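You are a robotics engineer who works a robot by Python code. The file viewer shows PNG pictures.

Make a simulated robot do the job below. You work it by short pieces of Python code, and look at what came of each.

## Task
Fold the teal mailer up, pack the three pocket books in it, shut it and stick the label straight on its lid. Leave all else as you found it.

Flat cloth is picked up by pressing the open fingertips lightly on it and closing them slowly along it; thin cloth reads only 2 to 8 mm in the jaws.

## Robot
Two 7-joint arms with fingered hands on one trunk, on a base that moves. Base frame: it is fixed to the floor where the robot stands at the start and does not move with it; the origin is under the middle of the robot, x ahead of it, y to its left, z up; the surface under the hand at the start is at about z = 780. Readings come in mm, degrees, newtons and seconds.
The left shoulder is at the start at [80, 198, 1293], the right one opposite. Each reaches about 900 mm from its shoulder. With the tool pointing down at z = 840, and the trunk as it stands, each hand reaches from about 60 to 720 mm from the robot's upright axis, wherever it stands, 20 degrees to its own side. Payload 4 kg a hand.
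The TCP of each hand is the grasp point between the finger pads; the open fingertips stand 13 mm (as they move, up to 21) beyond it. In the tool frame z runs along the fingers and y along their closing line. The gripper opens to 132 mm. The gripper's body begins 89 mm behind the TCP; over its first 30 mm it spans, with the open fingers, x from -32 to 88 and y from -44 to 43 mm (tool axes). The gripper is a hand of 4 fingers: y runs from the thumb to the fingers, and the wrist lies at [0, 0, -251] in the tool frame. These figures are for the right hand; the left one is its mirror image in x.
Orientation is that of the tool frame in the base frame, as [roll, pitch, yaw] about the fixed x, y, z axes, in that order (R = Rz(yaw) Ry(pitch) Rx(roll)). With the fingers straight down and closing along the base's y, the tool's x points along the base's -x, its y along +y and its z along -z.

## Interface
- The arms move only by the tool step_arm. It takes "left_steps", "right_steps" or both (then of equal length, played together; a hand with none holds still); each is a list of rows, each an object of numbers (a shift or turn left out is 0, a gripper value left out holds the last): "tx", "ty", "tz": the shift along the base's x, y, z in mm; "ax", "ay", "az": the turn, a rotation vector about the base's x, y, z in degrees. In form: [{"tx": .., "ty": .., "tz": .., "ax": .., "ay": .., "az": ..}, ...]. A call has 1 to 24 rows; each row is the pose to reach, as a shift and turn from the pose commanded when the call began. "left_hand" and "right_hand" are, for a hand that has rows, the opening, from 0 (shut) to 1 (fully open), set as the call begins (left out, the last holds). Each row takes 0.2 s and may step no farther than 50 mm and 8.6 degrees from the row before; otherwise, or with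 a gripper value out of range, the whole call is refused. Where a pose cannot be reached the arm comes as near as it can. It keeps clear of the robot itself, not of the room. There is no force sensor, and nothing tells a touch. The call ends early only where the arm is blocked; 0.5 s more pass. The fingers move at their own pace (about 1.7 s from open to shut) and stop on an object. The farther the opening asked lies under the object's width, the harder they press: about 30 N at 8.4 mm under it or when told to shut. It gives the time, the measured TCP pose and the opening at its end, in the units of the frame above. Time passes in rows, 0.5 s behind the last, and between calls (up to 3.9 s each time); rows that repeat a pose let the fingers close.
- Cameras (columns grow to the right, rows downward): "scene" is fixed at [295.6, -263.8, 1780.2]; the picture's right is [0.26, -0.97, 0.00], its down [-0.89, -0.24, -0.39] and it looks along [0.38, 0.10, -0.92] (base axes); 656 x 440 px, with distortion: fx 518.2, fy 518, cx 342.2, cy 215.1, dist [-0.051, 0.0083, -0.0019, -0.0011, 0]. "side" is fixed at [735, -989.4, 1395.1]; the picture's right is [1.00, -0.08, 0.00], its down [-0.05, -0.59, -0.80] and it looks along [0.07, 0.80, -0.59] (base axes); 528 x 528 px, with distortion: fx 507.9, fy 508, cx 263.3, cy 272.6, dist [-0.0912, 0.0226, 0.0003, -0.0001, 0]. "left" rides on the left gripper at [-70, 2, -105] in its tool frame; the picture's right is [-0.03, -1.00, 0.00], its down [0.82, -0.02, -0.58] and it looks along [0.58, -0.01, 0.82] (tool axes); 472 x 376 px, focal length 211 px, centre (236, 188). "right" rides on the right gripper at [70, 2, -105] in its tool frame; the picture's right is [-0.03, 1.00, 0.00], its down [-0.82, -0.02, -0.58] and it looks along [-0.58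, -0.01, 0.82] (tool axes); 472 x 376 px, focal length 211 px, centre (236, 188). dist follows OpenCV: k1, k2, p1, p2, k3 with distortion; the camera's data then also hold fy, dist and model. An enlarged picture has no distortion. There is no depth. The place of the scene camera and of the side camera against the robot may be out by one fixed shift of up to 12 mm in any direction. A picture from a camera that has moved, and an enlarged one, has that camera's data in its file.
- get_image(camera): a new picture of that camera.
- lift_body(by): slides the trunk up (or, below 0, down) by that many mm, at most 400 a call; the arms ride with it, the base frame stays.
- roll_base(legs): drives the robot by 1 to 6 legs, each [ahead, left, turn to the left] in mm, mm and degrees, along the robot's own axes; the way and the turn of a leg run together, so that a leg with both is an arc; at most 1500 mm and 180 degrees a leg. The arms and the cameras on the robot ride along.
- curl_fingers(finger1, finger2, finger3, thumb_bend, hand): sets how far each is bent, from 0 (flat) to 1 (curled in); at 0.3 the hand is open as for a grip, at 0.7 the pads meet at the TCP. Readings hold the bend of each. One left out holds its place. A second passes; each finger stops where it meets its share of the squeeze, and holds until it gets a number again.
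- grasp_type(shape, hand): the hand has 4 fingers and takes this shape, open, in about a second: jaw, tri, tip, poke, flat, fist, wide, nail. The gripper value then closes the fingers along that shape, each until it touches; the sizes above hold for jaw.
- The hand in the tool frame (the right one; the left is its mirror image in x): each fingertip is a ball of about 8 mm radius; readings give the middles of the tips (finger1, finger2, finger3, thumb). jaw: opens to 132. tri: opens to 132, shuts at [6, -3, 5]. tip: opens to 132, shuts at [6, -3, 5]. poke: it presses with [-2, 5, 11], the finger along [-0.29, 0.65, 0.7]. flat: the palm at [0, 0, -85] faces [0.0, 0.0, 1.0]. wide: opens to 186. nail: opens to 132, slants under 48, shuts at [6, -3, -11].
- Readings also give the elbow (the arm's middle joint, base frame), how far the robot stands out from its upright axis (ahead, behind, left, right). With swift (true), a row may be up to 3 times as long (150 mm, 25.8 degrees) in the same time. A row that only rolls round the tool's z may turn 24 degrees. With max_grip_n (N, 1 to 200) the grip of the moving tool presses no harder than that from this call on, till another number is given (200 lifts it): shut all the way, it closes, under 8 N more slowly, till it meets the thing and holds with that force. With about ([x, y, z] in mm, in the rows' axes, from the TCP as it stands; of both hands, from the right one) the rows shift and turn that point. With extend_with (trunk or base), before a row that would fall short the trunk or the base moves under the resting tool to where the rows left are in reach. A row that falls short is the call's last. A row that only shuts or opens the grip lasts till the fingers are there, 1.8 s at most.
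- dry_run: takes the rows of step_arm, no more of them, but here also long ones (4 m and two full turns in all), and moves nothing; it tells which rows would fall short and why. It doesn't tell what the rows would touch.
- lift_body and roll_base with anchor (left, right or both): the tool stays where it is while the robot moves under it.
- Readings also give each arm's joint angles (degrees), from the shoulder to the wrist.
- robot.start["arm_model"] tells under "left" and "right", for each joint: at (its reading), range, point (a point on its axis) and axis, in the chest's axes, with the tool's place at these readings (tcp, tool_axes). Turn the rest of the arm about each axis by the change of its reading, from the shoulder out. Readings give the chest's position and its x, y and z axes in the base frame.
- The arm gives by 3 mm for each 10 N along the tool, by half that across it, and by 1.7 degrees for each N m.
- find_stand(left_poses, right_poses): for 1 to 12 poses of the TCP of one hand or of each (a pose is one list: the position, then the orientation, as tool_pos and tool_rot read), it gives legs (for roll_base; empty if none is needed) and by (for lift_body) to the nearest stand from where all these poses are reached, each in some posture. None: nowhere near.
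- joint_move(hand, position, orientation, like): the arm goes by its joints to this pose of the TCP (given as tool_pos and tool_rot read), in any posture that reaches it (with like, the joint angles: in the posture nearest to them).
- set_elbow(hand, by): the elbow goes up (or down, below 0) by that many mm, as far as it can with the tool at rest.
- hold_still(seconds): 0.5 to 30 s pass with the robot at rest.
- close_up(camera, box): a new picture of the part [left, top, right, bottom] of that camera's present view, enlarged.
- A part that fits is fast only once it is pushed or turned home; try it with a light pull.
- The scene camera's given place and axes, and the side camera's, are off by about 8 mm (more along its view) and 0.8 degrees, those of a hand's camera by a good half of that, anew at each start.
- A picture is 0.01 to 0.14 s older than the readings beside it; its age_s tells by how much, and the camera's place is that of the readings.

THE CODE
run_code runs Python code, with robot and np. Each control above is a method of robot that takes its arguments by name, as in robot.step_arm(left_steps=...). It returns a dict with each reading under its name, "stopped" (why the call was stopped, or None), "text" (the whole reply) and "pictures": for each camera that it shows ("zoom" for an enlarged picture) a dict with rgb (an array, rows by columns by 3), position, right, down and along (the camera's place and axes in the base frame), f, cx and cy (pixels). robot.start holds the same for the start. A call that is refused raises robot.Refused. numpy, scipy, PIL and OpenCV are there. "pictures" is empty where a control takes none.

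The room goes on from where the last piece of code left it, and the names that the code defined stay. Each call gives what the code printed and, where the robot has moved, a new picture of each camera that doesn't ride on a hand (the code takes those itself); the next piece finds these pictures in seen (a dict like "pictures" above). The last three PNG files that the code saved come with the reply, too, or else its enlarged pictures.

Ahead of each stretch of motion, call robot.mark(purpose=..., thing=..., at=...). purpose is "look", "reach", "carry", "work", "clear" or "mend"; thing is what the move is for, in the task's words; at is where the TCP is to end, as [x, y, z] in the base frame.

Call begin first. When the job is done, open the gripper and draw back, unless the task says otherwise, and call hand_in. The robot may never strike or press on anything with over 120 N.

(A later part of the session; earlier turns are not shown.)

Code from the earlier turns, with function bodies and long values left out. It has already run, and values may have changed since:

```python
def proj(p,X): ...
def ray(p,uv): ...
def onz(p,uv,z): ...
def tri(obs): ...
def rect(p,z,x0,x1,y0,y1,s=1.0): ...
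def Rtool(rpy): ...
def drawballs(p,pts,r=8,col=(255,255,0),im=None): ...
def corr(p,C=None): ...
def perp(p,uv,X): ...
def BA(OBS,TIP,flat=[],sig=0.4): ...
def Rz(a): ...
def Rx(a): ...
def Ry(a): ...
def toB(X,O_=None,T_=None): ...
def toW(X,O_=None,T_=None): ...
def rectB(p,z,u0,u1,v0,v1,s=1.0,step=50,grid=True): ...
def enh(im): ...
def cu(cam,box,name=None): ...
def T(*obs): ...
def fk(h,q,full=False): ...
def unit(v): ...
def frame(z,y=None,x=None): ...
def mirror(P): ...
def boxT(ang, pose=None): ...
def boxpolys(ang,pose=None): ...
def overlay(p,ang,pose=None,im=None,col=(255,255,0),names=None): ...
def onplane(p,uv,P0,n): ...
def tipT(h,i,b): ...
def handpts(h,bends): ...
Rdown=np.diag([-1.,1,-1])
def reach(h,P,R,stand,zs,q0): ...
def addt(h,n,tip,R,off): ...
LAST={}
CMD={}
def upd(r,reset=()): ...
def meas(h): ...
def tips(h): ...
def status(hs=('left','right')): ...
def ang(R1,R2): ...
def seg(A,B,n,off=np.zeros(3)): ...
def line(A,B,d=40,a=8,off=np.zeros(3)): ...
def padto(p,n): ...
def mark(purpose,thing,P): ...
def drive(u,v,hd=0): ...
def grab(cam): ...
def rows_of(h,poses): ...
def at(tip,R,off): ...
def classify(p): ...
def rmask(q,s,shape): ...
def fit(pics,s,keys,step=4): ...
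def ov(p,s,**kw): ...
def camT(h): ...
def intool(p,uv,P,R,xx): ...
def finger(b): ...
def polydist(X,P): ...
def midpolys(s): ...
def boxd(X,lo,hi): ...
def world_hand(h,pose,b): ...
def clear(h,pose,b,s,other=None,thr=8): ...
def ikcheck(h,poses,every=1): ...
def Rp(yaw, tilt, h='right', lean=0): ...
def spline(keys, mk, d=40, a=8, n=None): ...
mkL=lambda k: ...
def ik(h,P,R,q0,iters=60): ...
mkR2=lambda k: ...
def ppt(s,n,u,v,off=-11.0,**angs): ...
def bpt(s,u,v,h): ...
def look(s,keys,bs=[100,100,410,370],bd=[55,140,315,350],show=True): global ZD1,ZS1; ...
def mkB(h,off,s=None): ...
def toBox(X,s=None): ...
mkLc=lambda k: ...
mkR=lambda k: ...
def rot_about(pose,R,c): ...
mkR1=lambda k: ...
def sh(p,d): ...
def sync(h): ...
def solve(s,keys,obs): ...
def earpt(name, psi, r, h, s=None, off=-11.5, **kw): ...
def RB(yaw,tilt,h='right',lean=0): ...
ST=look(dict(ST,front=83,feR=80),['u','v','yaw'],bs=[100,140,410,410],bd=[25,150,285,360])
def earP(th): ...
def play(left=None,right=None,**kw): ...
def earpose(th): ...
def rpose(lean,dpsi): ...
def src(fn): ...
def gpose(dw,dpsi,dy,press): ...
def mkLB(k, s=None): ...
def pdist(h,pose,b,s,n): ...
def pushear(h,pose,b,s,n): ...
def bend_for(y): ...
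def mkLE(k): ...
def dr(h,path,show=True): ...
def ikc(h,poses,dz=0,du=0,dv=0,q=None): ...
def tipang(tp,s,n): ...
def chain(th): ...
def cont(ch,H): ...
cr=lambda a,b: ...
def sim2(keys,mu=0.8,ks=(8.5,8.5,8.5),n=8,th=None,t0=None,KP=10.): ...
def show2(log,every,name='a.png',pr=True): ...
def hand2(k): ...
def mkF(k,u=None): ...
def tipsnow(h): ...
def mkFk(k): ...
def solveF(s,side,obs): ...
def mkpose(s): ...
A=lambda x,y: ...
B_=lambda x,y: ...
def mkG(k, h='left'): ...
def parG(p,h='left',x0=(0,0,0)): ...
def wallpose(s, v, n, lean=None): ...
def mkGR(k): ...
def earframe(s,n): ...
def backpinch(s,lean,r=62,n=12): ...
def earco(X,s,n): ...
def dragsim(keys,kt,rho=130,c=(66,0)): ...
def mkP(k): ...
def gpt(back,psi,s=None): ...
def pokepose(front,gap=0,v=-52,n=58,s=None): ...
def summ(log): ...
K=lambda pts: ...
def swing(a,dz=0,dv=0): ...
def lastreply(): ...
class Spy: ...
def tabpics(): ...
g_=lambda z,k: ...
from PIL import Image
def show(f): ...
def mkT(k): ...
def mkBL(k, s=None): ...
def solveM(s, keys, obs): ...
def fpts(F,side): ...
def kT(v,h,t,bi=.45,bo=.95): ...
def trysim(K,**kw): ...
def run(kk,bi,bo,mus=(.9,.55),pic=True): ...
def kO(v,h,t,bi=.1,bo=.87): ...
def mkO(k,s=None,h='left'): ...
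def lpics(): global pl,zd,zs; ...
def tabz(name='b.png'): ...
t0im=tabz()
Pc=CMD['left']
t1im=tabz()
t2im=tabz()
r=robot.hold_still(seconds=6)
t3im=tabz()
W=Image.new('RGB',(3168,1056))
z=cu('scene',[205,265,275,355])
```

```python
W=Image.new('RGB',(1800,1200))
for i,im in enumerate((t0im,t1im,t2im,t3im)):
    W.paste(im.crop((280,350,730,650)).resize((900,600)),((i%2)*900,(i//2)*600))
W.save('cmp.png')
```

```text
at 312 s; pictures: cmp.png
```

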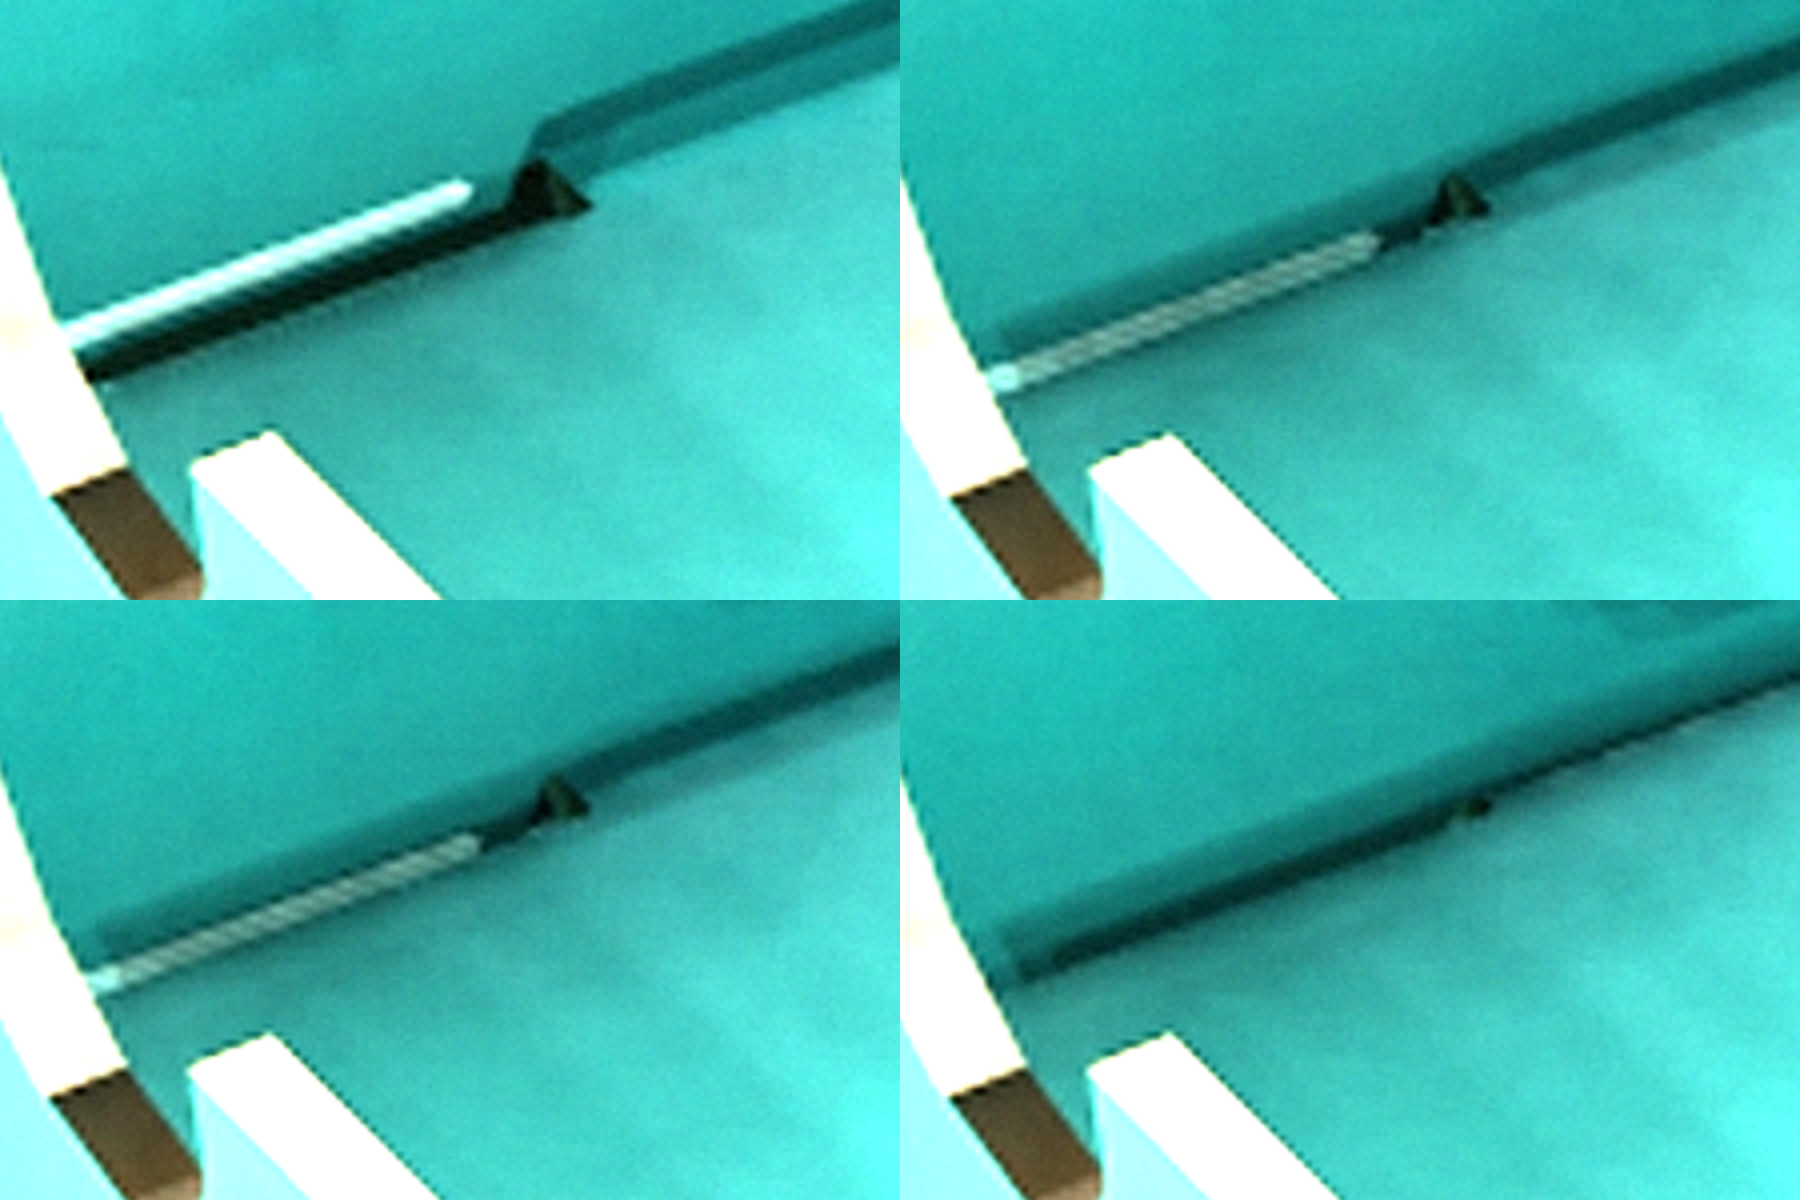

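```python
ST.update(strL=90,inL=90)
pr=grab('right'); zr=cu('scene',[335,205,455,315]); zq=cu('side',[105,215,245,355]); 
Image.fromarray(np.clip(pr['rgb']*1.6,0,255).astype('uint8')).resize((1416,1128)).save('a.png')
Image.fromarray(np.clip(zq['rgb']*1.8,0,255).astype('uint8')).resize((1056,1056)).save('b.png')
Image.fromarray(np.clip(zr['rgb']*1.5,0,255).astype('uint8')).resize((1312,880)).save('c.png')
status(('right',)); print(LAST['right_fingertips'],[toBox(t).round(1) for t in tips('right')], toBox(meas('right')[0]))
print(parG(CMD['right'],'right'))
```

```text
right P [ -17.3 -162.2  796.7] err [-0.7  0.8 10.1] roterr [ 0.9  0.1 -0.9] gap 7.2 bend [0.64, 0.72, 0.73, 0.95] 
  q [-2.1, 27.5, 36.4, 28.6, 142.9, 115.6, 38.4] 
  tips [[-39.5, -149.6, 793.3], [-2.2, -149.7, 796.6], [0.8, -163.3, 797.8], [-39.6, -147.1, 814.6]]
t 312.1 chest [-639.4    9.8 1259.2]
[[18.0, 17.9, 4.4], [-17.9, 8.1, -0.1], [-17.2, -5.7, -1.7], [17.9, 21.0, -16.8]] [array([-13.5, -80.5,  10.3]), array([ 21.9, -92.2,  13.6]), array([  20.6, -106. ,   14.8]), array([-12.8, -78.1,  31.6])] [  3.63 -99.41  13.7 ]
(np.float64(-16.613402170353496), np.float64(-163.02477415888757), np.float64(786.5958426448594), np.float64(16.059233696104833), np.float64(0.9476112870909884), np.float64(1.463623282449077))
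at 312 s; pictures: a.png, b.png, c.png
```

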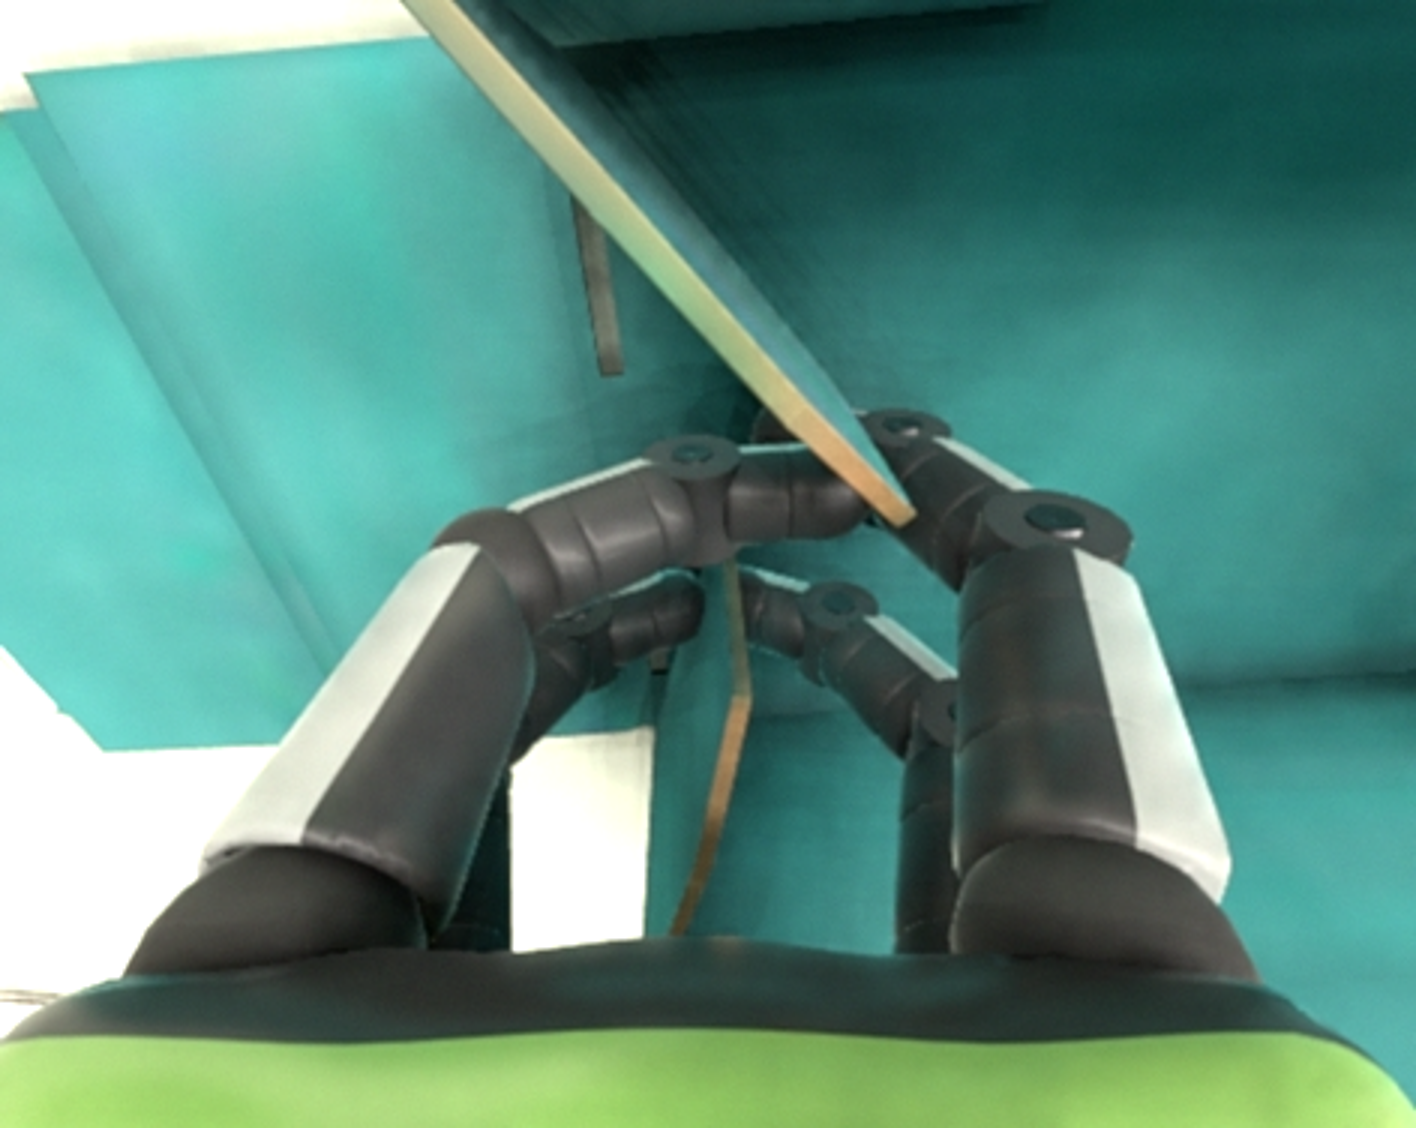

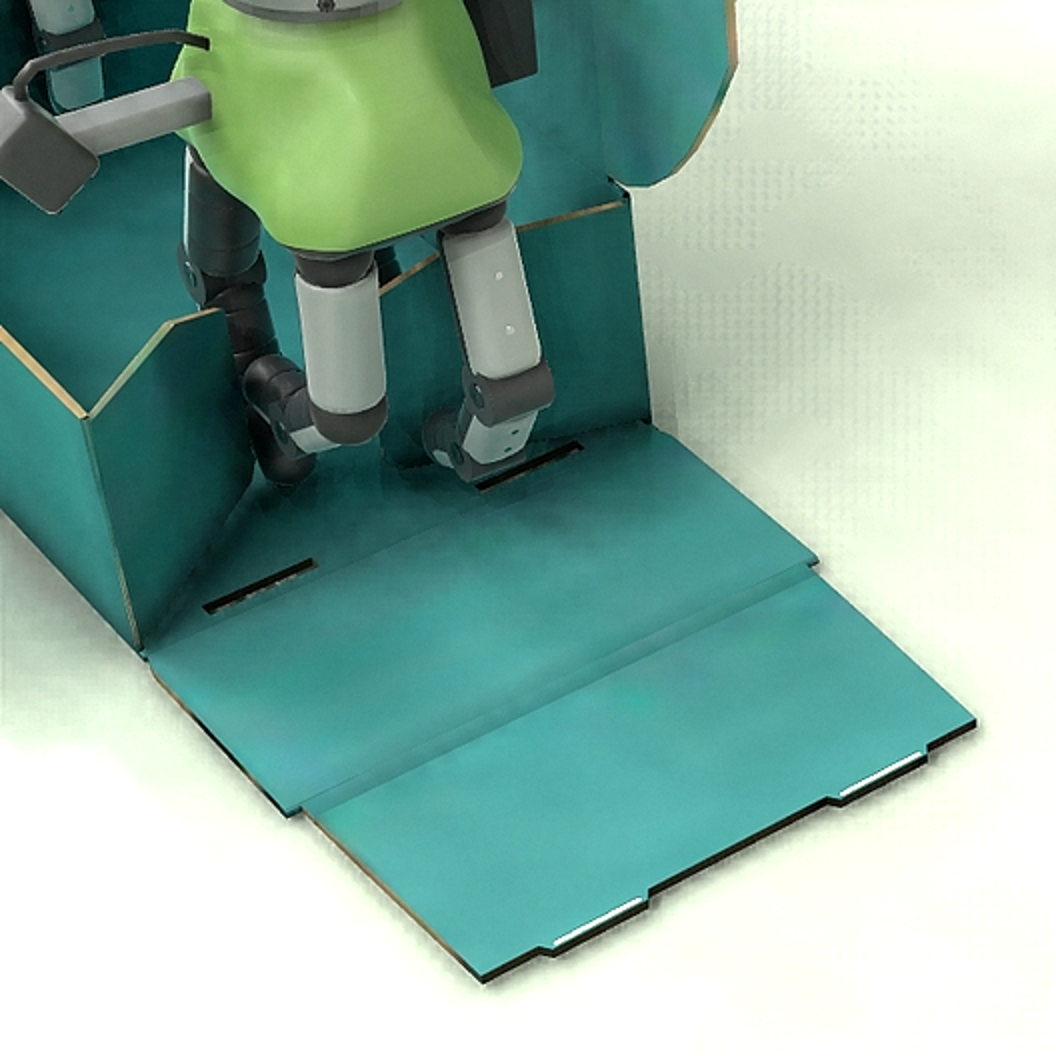

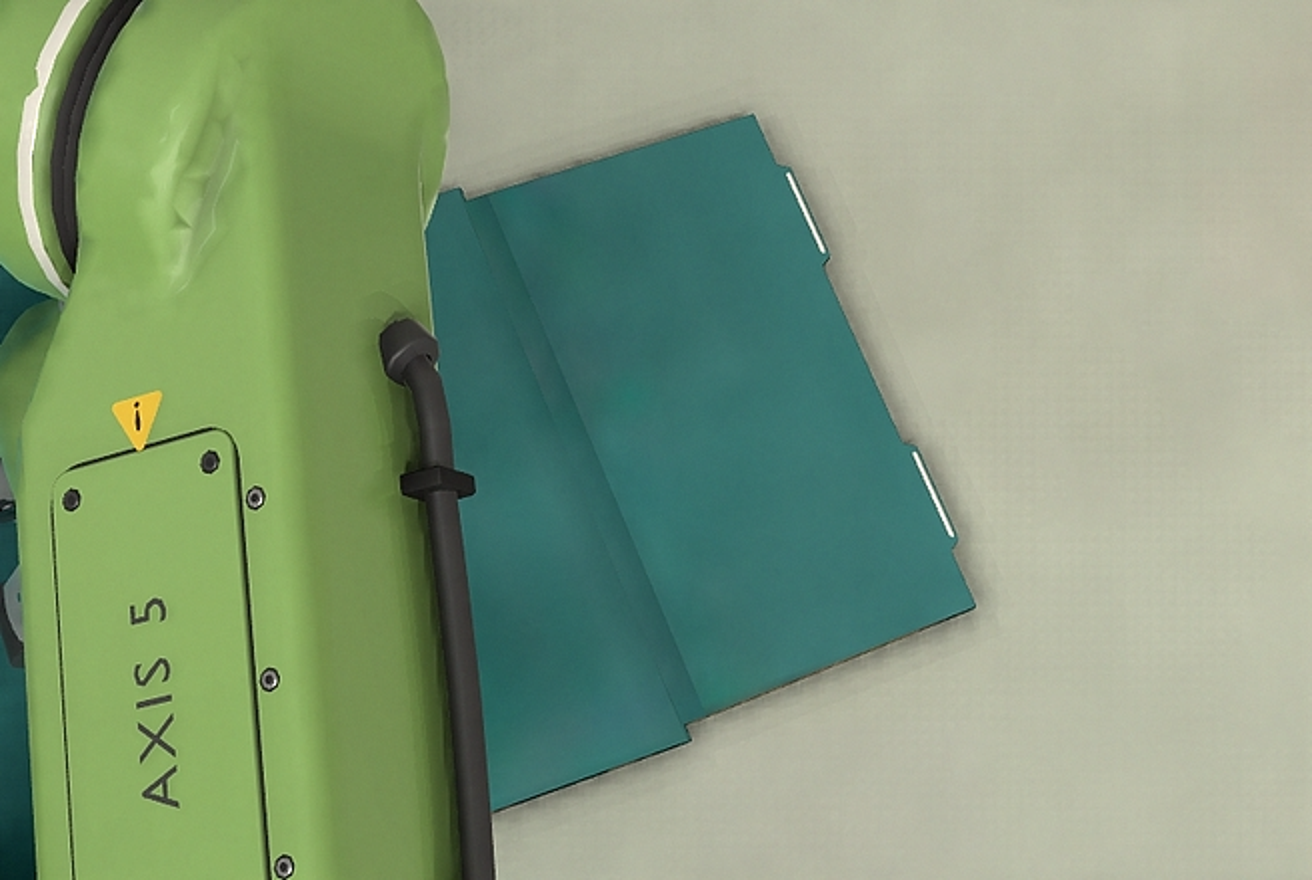

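```python
obs=[(zr,B_(975,606),'inR',-71.2,-276.7,1.5),(zr,B_(752,114),'inR',71.2,-276.7,1.5),(zr,B_(690,741),'outR',-78.4,-197.4,1.5),(zr,B_(461,189),'outR',78.4,-197.4,1.5),
(zq,B_(482,974),'inR',-71.2,-276.7,1.5),(zq,B_(976,719),'inR',71.2,-276.7,1.5),(zq,B_(818,561),'outR',78.4,-197.4,1.5),(zq,B_(286,812),'outR',-78.4,-197.4,1.5),(zq,B_(87,415),'front',-152,-118.6,0),(zq,B_(627,198),'back',152,-118.6,0)]
ST=solveM(ST,['u','v','yaw','front','back'],obs)
Pr=CMD['right']
mark('work','teal mailer: set back right ear',Pr[0]+[0,30,16])
play(right=[sh(Pr,[0,0,7]),sh(Pr,[0,0,13])])
r=robot.curl_fingers(finger1=.55,finger2=.58,thumb_bend=.3,hand='right'); upd(r)
print(LAST['right_bend'])
play(right=[sh(Pr,[0,0,17]),sh(Pr,[0,0,20]),sh(Pr,[0,0,21])])
status(); print(LAST['right_fingertips'],[toBox(t).round(1) for t in tips('right')])
pr=grab('right'); zq=cu('side',[55,170,215,330]); 
Image.fromarray(np.clip(pr['rgb']*1.6,0,255).astype('uint8')).resize((1416,1128)).save('a.png')
Image.fromarray(np.clip(zq['rgb']*1.8,0,255).astype('uint8')).resize((1056,1056)).save('b.png')
```

```text
{'u': -50.9, 'v': -69.2, 'yaw': 17.9, 'front': 89.9, 'back': 90.7} res [-0.4  2.6 -0.3  0.6 -0.2  2.1 -1.4 -0.5  0.6  1.   0.8  0.   0.6 -2.6  1.1 -0.7  1.3  3.1  0.6  1.5]
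[0.55, 0.58, 0.72, 0.32]
left P [-91.7  64.8 804.3] err [ 4.2 -3.3 13.5] roterr [-1.5 -1.3 -1.1] gap 33.5 bend [0.54, 0.54, 0.95, 0.97] 
  q [-8.9, 2.7, 37.2, 67.4, 153.8, 121.9, 77.3] 
  tips [[-98.5, 26.3, 804.9], [-65.5, 36.9, 806.4], [-72.9, 61.7, 844.2], [-106.7, 49.5, 847.3]]
right P [ -16.4 -163.3  807.2] err [ 0.2 -0.2 -0.4] roterr [ 0.2  0.4 -0.5] gap 95.3 bend [0.55, 0.58, 0.72, 0.31] 
  q [-2.3, 26.8, 38.6, 28.6, 140.9, 118.3, 36.9] 
  tips [[-42.5, -136.5, 803.3], [-7.3, -128.8, 807.9], [2.9, -166.0, 809.1], [-13.2, -242.1, 800.9]]
t 316.1 chest [-637.1    9.  1258.3]
[[17.8, 32.7, 5.2], [-18.0, 30.8, -0.6], [-17.8, -7.8, -2.6], [17.9, -76.9, 5.1]] [array([-12.7, -66.6,  20.3]), array([ 23.2, -70.1,  24.9]), array([  21.5, -108.7,   26.1]), array([ -17.3, -176.1,   17.9])]
at 316 s; pictures: scene, side, a.png, b.png
```

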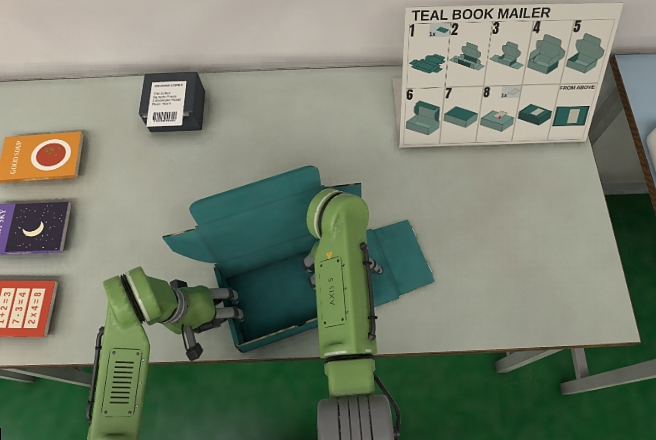

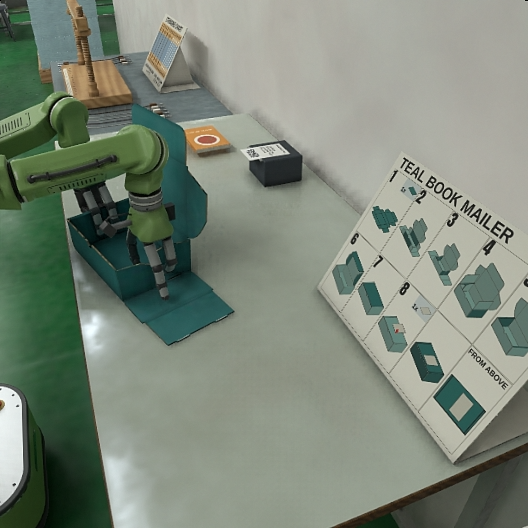

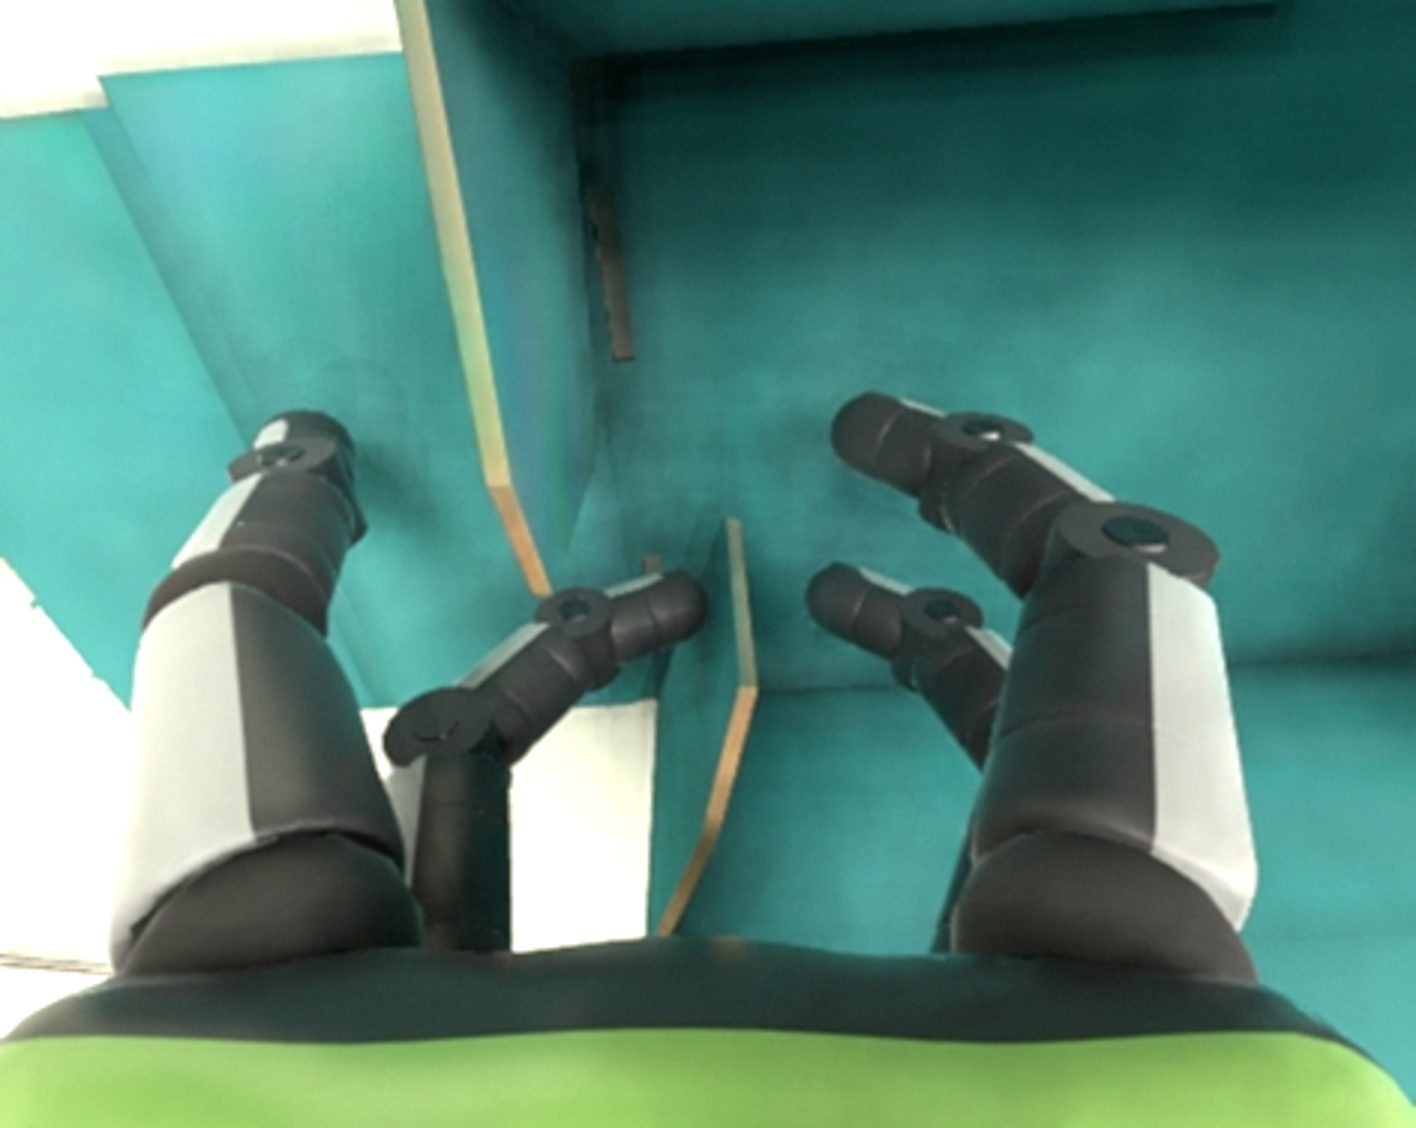

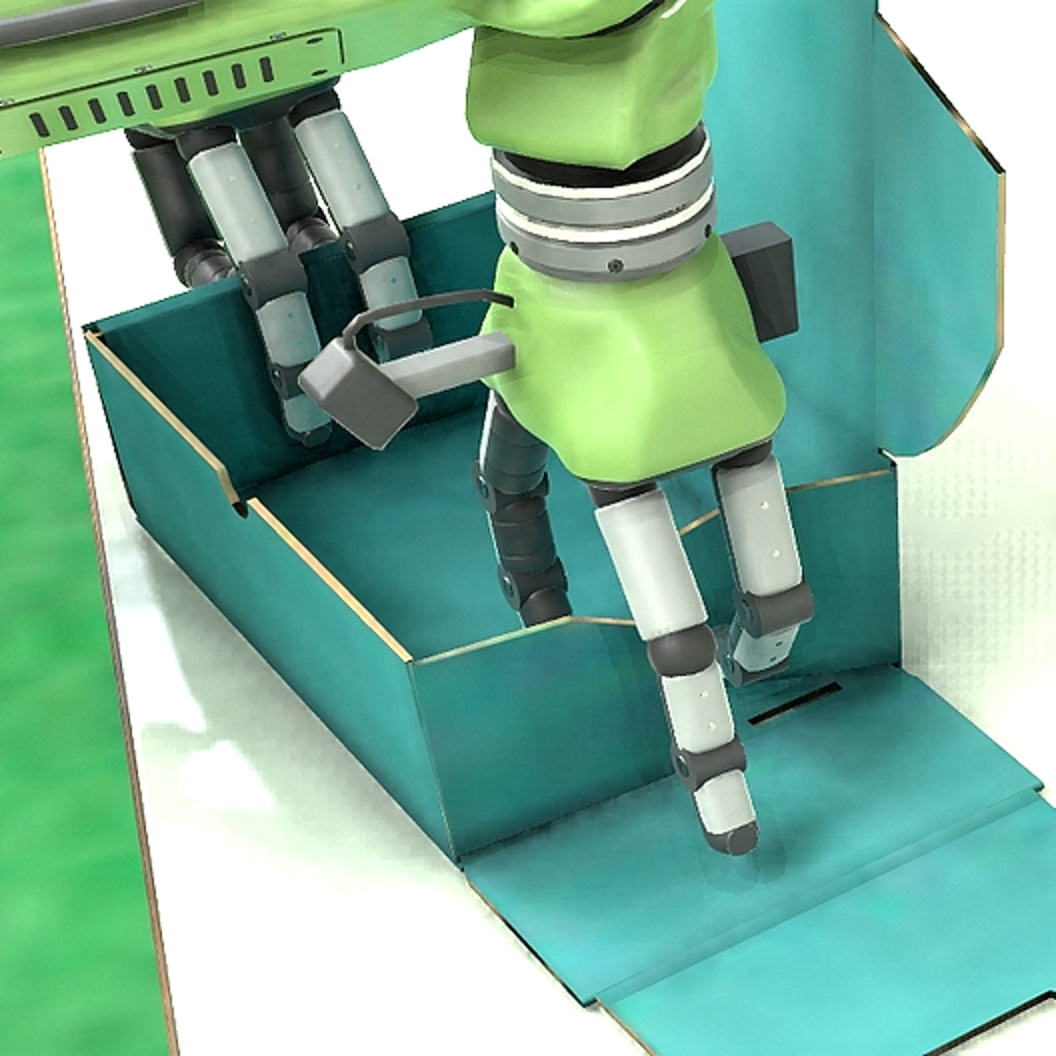

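```python
Pr=CMD['right']; t3=tips('right')[2]; b3=toBox(t3)
def arc(a,r): return bpt(ST,79-r*np.sin(np.radians(a)),-118.6-r*np.cos(np.radians(a)),b3[2])
path=[sh(Pr,arc(a,r)-t3) for a,r in ((107,59),(115,60),(123,61),(129,62),(132.5,62))]
mark('work','teal mailer: set back right ear',path[-1][0])
play(right=path)
r=robot.hold_still(seconds=11); upd(r)
status(); print([toBox(t).round(1) for t in tips('right')])
pr=grab('right'); zq=cu('side',[55,170,215,330]); 
Image.fromarray(np.clip(pr['rgb']*1.6,0,255).astype('uint8')).resize((1416,1128)).save('a.png')
Image.fromarray(np.clip(zq['rgb']*1.8,0,255).astype('uint8')).resize((1056,1056)).save('b.png')
```

```text
left P [-92.6  65.1 804.4] err [ 3.4 -2.9 13.6] roterr [-1.5 -1.2 -0.7] gap 33.5 bend [0.54, 0.54, 0.95, 0.97] 
  q [-8.9, 2.8, 37.2, 67.4, 153.8, 121.9, 77.6] 
  tips [[-99.0, 26.6, 805.0], [-66.1, 37.5, 806.5], [-73.6, 62.3, 844.3], [-107.3, 49.8, 847.4]]
right P [ -15.8 -128.6  807. ] err [-0.6  0.4 -0.6] roterr [ 0.2  0.4 -0.6] gap 95.3 bend [0.55, 0.58, 0.72, 0.31] 
  q [-5.9, 28.3, 36.7, 28.8, 141.2, 117.9, 40.7] 
  tips [[-41.8, -101.7, 803.1], [-6.6, -94.1, 807.7], [3.5, -130.8, 806.9], [-12.8, -207.4, 800.7]]
t 328.6 chest [-636.8    9.1 1258.3]
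[array([ -1.4, -33.8,  20.1]), array([ 34.5, -37.3,  24.7]), array([ 32.8, -75.4,  23.9]), array([  -6.2, -143.2,   17.7])]
at 329 s; pictures: scene, side, a.png, b.png
```

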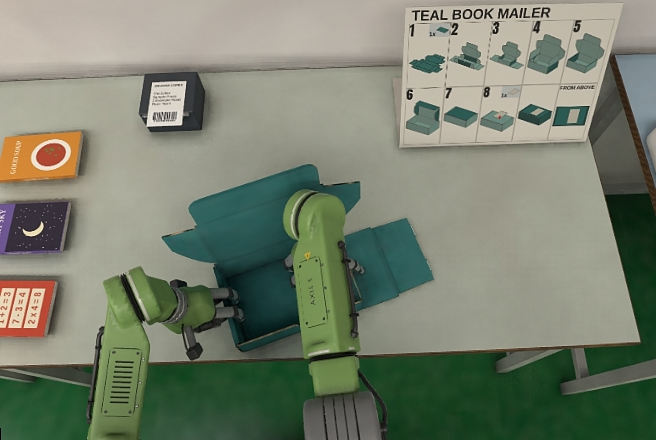

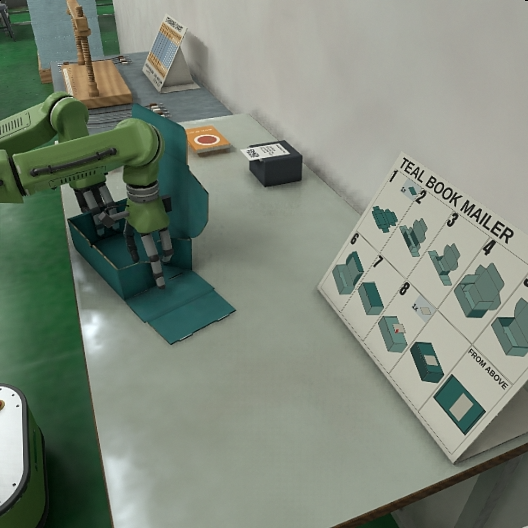

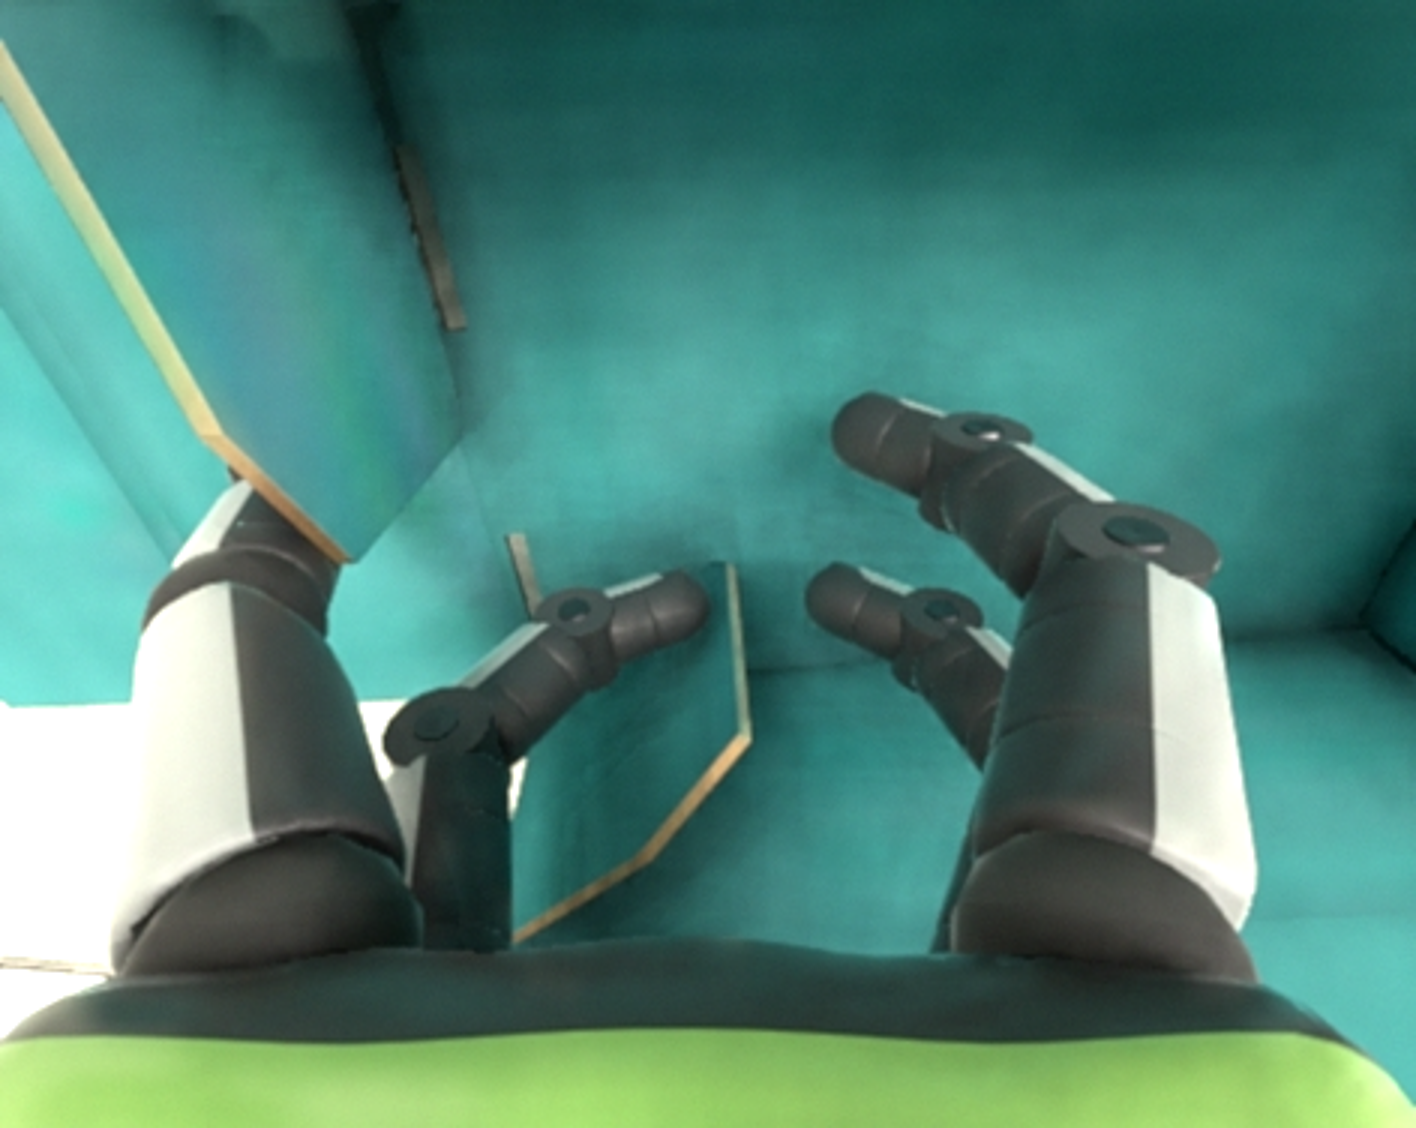

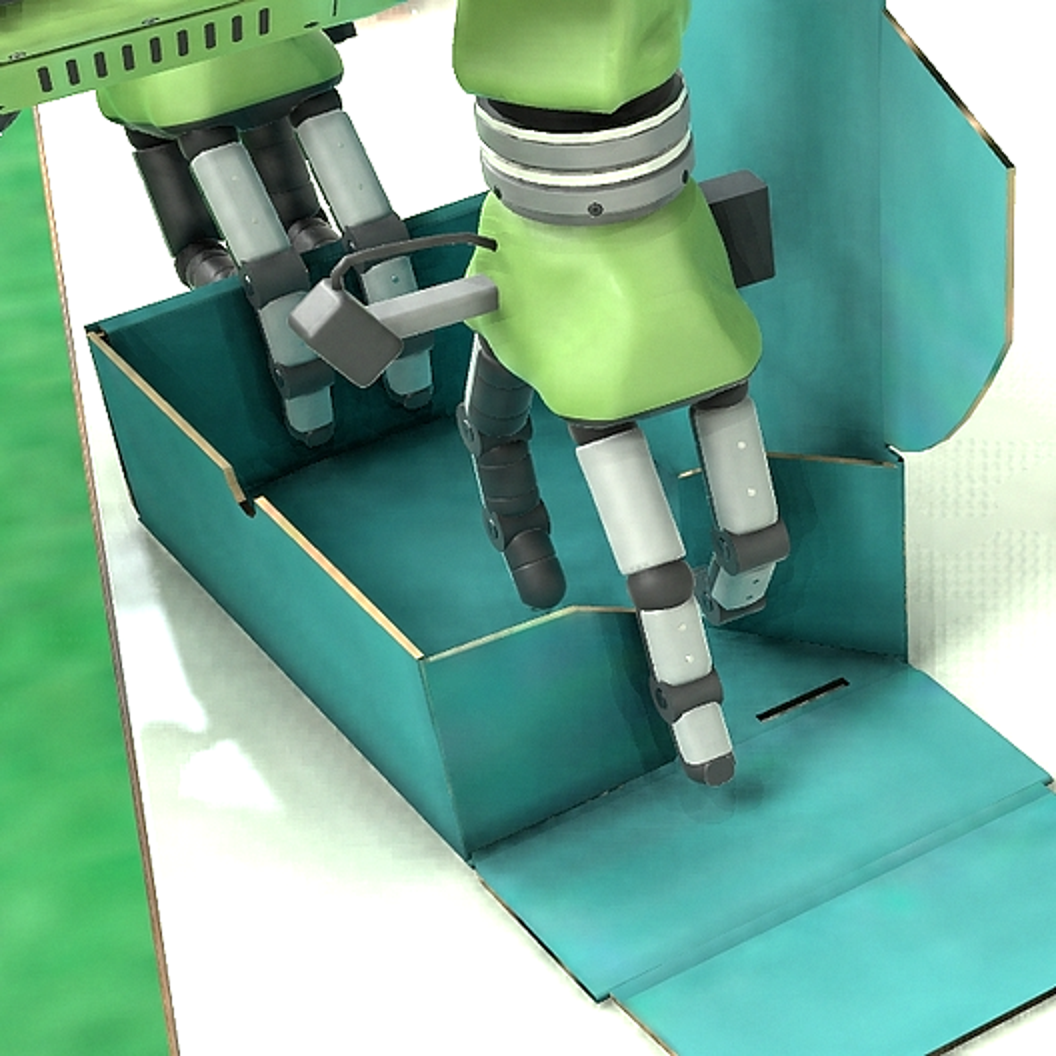

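```python
ST['yaw']=18.4; ST['u']=-50; ST['back']=87.5
back=[sh(Pr,arc(a,r)-t3) for a,r in ((122,61),(105,60),(88,60),(73,61))]
pe=back[-1]; ke=list(toBox(pe[0])); print(np.round(ke,1))
def mkBR(k,s=None):
    s=s or ST
    return (bpt(s,k[0],k[1],k[2]), Rz(s['yaw'])@Rx(k[3])@Rz(k[4])@Rdown)
up=spline([ke+[1,-2.3],[ke[0],ke[1]-1,60,1,-2.3],[-3,-136,100,3,-4],[-30,-185,120,9,-14]],mkBR,d=30,a=6)
S5=dict(ST,beR=86,feR=86)
for p in up: print(toBox(p[0]).round(1),clear('right',p,[.55,.58,.72,.31],S5,thr=6))
mark('clear','teal mailer: back right ear',up[-1][0])
play(right=back+up)
r=robot.curl_fingers(finger1=.1,finger2=.1,finger3=.87,thumb_bend=.86,hand='right'); upd(r)
status(); print(LAST['right_fingertips'])
pr=grab('right'); zq=cu('side',[55,170,215,330]); zs=cu('scene',[200,230,380,365])
Image.fromarray(np.clip(pr['rgb']*1.6,0,255).astype('uint8')).resize((1416,1128)).save('a.png')
Image.fromarray(np.clip(zq['rgb']*1.8,0,255).astype('uint8')).resize((1056,1056)).save('b.png')
Image.fromarray(np.clip(zs['rgb']*2,0,255).astype('uint8')).resize((1312,880)).save('c.png')
```

```text
[   3.1 -127.4   24.6]
[   3.1 -128.1   52.3] [('beR', 'tip2', -0.2)]
[   1.5 -130.5   79.8] []
[  -5.3 -139.4  104.5] []
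[ -17.3 -161.   116.5] []
[ -30. -185.  120.] []
left P [-92.3  65.3 804.2] err [ 3.6 -2.8 13.4] roterr [-1.5 -1.2 -0.6] gap 33.3 bend [0.54, 0.54, 0.95, 0.97] 
  q [-8.8, 2.8, 37.2, 67.4, 153.9, 121.9, 77.6] 
  tips [[-98.7, 26.7, 804.8], [-65.8, 37.7, 806.3], [-73.4, 62.4, 844.1], [-107.0, 49.9, 847.2]]
right P [ -19.8 -252.9  902.4] err [ 0.3  1.3 -0.6] roterr [ 0.3  0.6 -0.5] gap 47.1 bend [0.28, 0.27, 0.87, 0.87] 
  q [10.6, 30.3, 48.3, 24.3, 136.3, 137.7, 25.5] 
  tips [[-42.8, -178.0, 914.2], [-6.0, -174.2, 912.5], [-1.6, -239.6, 923.8], [-38.0, -240.0, 920.3]]
t 332.2 chest [-636.5    8.8 1258.3]
[[18.2, 77.1, 1.3], [-18.8, 78.3, 1.4], [-18.0, 15.3, -20.1], [18.1, 16.7, -14.6]]
at 332 s; pictures: scene, side, a.png, b.png, c.png
```

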